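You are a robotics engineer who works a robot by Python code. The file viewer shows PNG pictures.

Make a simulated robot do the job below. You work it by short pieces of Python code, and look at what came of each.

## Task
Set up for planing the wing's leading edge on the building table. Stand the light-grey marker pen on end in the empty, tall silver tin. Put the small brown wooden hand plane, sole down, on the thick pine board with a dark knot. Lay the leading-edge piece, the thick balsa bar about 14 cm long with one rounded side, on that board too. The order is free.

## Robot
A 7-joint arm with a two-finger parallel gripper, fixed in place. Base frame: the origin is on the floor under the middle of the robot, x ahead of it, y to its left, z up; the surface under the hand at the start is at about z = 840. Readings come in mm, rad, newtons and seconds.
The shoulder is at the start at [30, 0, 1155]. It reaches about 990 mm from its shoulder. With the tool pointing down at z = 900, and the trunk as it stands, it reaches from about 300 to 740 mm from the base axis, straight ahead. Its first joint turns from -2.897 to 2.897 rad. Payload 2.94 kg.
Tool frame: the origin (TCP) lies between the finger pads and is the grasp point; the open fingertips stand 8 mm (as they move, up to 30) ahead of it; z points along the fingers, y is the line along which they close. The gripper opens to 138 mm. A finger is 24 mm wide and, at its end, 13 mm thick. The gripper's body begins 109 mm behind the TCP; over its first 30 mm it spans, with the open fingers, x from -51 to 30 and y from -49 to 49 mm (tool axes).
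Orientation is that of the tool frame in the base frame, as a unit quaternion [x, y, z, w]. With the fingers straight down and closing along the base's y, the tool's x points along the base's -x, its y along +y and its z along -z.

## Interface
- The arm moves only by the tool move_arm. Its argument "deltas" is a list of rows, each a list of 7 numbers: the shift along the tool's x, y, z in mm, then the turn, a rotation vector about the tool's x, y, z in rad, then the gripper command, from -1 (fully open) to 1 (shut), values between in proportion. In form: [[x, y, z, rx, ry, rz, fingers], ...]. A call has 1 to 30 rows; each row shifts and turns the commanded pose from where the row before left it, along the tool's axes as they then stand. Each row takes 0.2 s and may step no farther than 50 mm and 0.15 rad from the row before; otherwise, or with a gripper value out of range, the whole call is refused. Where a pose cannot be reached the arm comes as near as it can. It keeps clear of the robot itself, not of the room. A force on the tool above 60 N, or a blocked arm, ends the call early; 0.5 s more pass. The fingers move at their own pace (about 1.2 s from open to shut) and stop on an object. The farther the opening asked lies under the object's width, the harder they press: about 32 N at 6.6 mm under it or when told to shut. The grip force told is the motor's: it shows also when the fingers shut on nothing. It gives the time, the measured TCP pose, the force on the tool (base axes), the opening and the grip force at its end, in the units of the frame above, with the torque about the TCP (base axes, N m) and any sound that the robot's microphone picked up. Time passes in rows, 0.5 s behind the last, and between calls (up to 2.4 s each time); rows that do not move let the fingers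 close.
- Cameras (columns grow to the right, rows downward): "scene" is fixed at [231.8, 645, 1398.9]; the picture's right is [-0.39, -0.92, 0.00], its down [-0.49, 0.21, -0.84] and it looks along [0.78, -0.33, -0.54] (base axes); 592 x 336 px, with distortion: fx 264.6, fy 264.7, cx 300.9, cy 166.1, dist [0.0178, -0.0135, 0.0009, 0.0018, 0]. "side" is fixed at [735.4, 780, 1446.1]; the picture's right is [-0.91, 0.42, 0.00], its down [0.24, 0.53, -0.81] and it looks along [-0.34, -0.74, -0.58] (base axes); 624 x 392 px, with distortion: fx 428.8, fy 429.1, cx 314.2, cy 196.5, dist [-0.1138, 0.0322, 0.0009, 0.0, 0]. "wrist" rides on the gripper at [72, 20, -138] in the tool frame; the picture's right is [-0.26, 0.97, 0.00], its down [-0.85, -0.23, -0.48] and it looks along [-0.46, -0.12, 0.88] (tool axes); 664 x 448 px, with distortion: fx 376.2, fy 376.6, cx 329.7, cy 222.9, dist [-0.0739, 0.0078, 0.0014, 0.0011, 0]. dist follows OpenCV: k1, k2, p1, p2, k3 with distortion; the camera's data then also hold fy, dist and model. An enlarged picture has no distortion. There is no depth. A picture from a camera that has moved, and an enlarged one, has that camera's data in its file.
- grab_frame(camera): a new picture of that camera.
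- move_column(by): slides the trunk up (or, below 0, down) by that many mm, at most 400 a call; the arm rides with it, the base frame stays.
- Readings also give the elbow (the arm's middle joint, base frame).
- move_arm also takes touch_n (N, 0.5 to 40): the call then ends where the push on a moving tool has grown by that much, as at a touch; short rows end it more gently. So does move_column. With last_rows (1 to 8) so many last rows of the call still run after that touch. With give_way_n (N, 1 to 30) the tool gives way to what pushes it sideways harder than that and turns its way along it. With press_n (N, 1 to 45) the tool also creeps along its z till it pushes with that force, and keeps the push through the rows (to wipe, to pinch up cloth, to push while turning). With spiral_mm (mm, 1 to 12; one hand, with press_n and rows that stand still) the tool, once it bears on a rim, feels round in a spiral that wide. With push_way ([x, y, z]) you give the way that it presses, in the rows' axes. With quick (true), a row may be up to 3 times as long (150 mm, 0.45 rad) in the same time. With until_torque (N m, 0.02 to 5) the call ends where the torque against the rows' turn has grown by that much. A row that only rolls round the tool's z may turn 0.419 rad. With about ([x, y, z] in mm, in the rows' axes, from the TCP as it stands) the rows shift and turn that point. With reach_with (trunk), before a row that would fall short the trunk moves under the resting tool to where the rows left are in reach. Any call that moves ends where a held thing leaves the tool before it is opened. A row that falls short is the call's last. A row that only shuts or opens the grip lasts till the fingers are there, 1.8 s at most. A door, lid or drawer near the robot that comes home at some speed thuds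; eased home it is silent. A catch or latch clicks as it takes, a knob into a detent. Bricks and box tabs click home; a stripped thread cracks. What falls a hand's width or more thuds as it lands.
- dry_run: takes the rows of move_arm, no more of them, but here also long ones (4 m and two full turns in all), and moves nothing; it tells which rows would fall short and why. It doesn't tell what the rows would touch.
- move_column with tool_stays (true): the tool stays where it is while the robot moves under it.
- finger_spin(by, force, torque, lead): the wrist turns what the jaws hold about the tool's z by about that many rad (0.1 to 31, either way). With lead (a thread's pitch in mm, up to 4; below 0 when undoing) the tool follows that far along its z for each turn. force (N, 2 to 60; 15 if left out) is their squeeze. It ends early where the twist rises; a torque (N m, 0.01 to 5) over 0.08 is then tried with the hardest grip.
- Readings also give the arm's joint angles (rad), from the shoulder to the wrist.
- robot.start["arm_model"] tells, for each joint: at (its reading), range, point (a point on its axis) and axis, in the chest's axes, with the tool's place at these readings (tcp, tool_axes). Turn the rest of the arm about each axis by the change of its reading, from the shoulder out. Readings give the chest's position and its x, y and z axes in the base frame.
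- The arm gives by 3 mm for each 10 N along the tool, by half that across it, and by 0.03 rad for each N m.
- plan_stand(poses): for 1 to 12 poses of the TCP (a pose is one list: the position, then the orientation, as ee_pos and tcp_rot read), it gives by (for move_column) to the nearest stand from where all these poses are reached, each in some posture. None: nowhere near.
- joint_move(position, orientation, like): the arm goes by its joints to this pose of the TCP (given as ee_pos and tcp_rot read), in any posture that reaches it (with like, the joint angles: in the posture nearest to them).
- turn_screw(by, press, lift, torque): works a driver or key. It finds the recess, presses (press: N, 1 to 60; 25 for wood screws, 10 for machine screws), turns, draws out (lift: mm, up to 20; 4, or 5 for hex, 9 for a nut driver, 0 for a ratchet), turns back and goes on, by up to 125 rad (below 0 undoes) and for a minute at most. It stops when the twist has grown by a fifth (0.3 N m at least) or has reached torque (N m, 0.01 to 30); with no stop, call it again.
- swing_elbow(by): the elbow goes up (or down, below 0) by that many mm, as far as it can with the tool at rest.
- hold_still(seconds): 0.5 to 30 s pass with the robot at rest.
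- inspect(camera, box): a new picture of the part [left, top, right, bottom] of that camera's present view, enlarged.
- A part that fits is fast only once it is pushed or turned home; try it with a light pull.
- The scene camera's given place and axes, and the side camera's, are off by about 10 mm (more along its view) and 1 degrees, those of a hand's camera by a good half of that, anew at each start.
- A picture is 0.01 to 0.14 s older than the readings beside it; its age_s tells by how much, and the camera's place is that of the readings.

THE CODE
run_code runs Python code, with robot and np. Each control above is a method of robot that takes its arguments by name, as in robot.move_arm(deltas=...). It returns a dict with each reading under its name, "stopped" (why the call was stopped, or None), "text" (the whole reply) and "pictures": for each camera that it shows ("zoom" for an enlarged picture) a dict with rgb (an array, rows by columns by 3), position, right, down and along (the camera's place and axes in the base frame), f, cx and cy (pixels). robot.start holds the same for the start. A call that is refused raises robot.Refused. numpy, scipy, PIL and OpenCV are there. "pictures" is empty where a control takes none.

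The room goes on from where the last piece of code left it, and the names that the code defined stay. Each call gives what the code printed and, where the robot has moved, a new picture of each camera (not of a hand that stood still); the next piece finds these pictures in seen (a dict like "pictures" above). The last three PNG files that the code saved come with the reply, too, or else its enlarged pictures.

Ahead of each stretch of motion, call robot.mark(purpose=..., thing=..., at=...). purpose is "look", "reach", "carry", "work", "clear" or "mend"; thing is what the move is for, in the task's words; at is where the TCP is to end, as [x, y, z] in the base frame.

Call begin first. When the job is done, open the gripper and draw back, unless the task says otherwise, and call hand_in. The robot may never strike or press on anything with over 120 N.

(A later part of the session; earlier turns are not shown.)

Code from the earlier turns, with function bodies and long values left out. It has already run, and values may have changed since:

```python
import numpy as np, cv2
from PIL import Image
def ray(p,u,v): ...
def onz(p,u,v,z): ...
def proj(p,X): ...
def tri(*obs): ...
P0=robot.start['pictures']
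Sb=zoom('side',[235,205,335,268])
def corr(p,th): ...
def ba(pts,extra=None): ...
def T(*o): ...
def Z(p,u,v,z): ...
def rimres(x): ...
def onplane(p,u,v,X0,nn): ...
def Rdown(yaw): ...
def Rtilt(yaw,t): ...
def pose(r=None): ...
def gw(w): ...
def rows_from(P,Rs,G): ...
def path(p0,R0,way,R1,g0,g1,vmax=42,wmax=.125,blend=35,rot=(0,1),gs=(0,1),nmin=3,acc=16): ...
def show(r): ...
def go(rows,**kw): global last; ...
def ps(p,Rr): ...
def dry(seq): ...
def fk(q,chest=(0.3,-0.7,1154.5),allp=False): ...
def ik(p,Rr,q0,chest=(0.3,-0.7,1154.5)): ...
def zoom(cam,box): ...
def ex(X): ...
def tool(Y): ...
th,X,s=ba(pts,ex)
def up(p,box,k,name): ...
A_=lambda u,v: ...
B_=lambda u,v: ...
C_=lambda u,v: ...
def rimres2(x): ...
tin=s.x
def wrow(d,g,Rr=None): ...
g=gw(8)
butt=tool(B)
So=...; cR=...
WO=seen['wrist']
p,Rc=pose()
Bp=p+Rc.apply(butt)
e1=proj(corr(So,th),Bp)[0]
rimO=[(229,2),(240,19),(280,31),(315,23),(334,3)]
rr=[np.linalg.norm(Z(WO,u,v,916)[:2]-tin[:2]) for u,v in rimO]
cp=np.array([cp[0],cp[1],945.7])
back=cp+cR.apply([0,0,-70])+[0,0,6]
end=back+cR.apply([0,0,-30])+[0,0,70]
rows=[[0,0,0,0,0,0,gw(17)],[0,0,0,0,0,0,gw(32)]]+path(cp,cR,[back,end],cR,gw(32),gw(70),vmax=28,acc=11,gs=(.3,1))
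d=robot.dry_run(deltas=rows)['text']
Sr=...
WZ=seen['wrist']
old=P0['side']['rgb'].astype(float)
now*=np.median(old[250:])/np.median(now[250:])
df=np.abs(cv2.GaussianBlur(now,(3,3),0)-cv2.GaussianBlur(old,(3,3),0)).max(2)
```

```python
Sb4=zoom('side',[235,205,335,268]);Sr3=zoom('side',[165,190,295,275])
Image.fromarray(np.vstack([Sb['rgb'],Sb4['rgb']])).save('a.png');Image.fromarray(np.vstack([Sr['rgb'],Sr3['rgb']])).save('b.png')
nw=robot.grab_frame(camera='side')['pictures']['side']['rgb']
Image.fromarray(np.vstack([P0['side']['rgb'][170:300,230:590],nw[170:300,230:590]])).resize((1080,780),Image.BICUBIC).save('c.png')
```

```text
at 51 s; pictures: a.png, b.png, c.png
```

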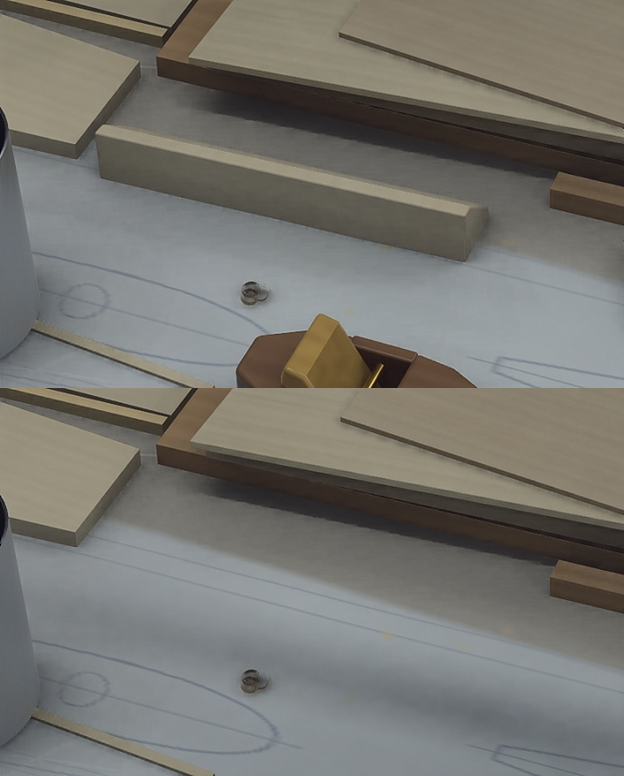

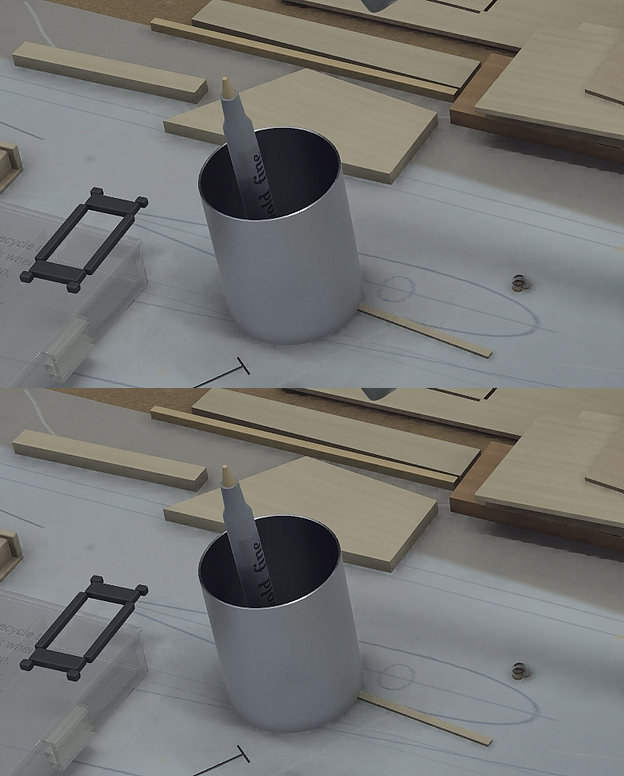

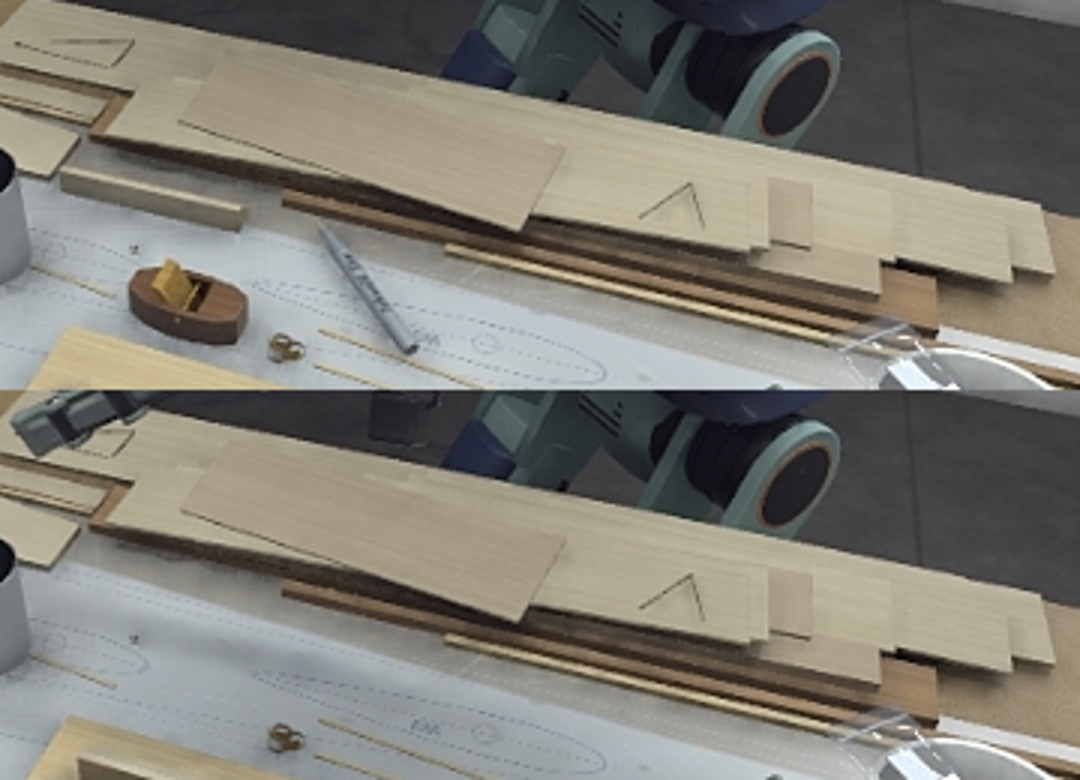

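Request:
hand_in()

```text
Handed in.
```

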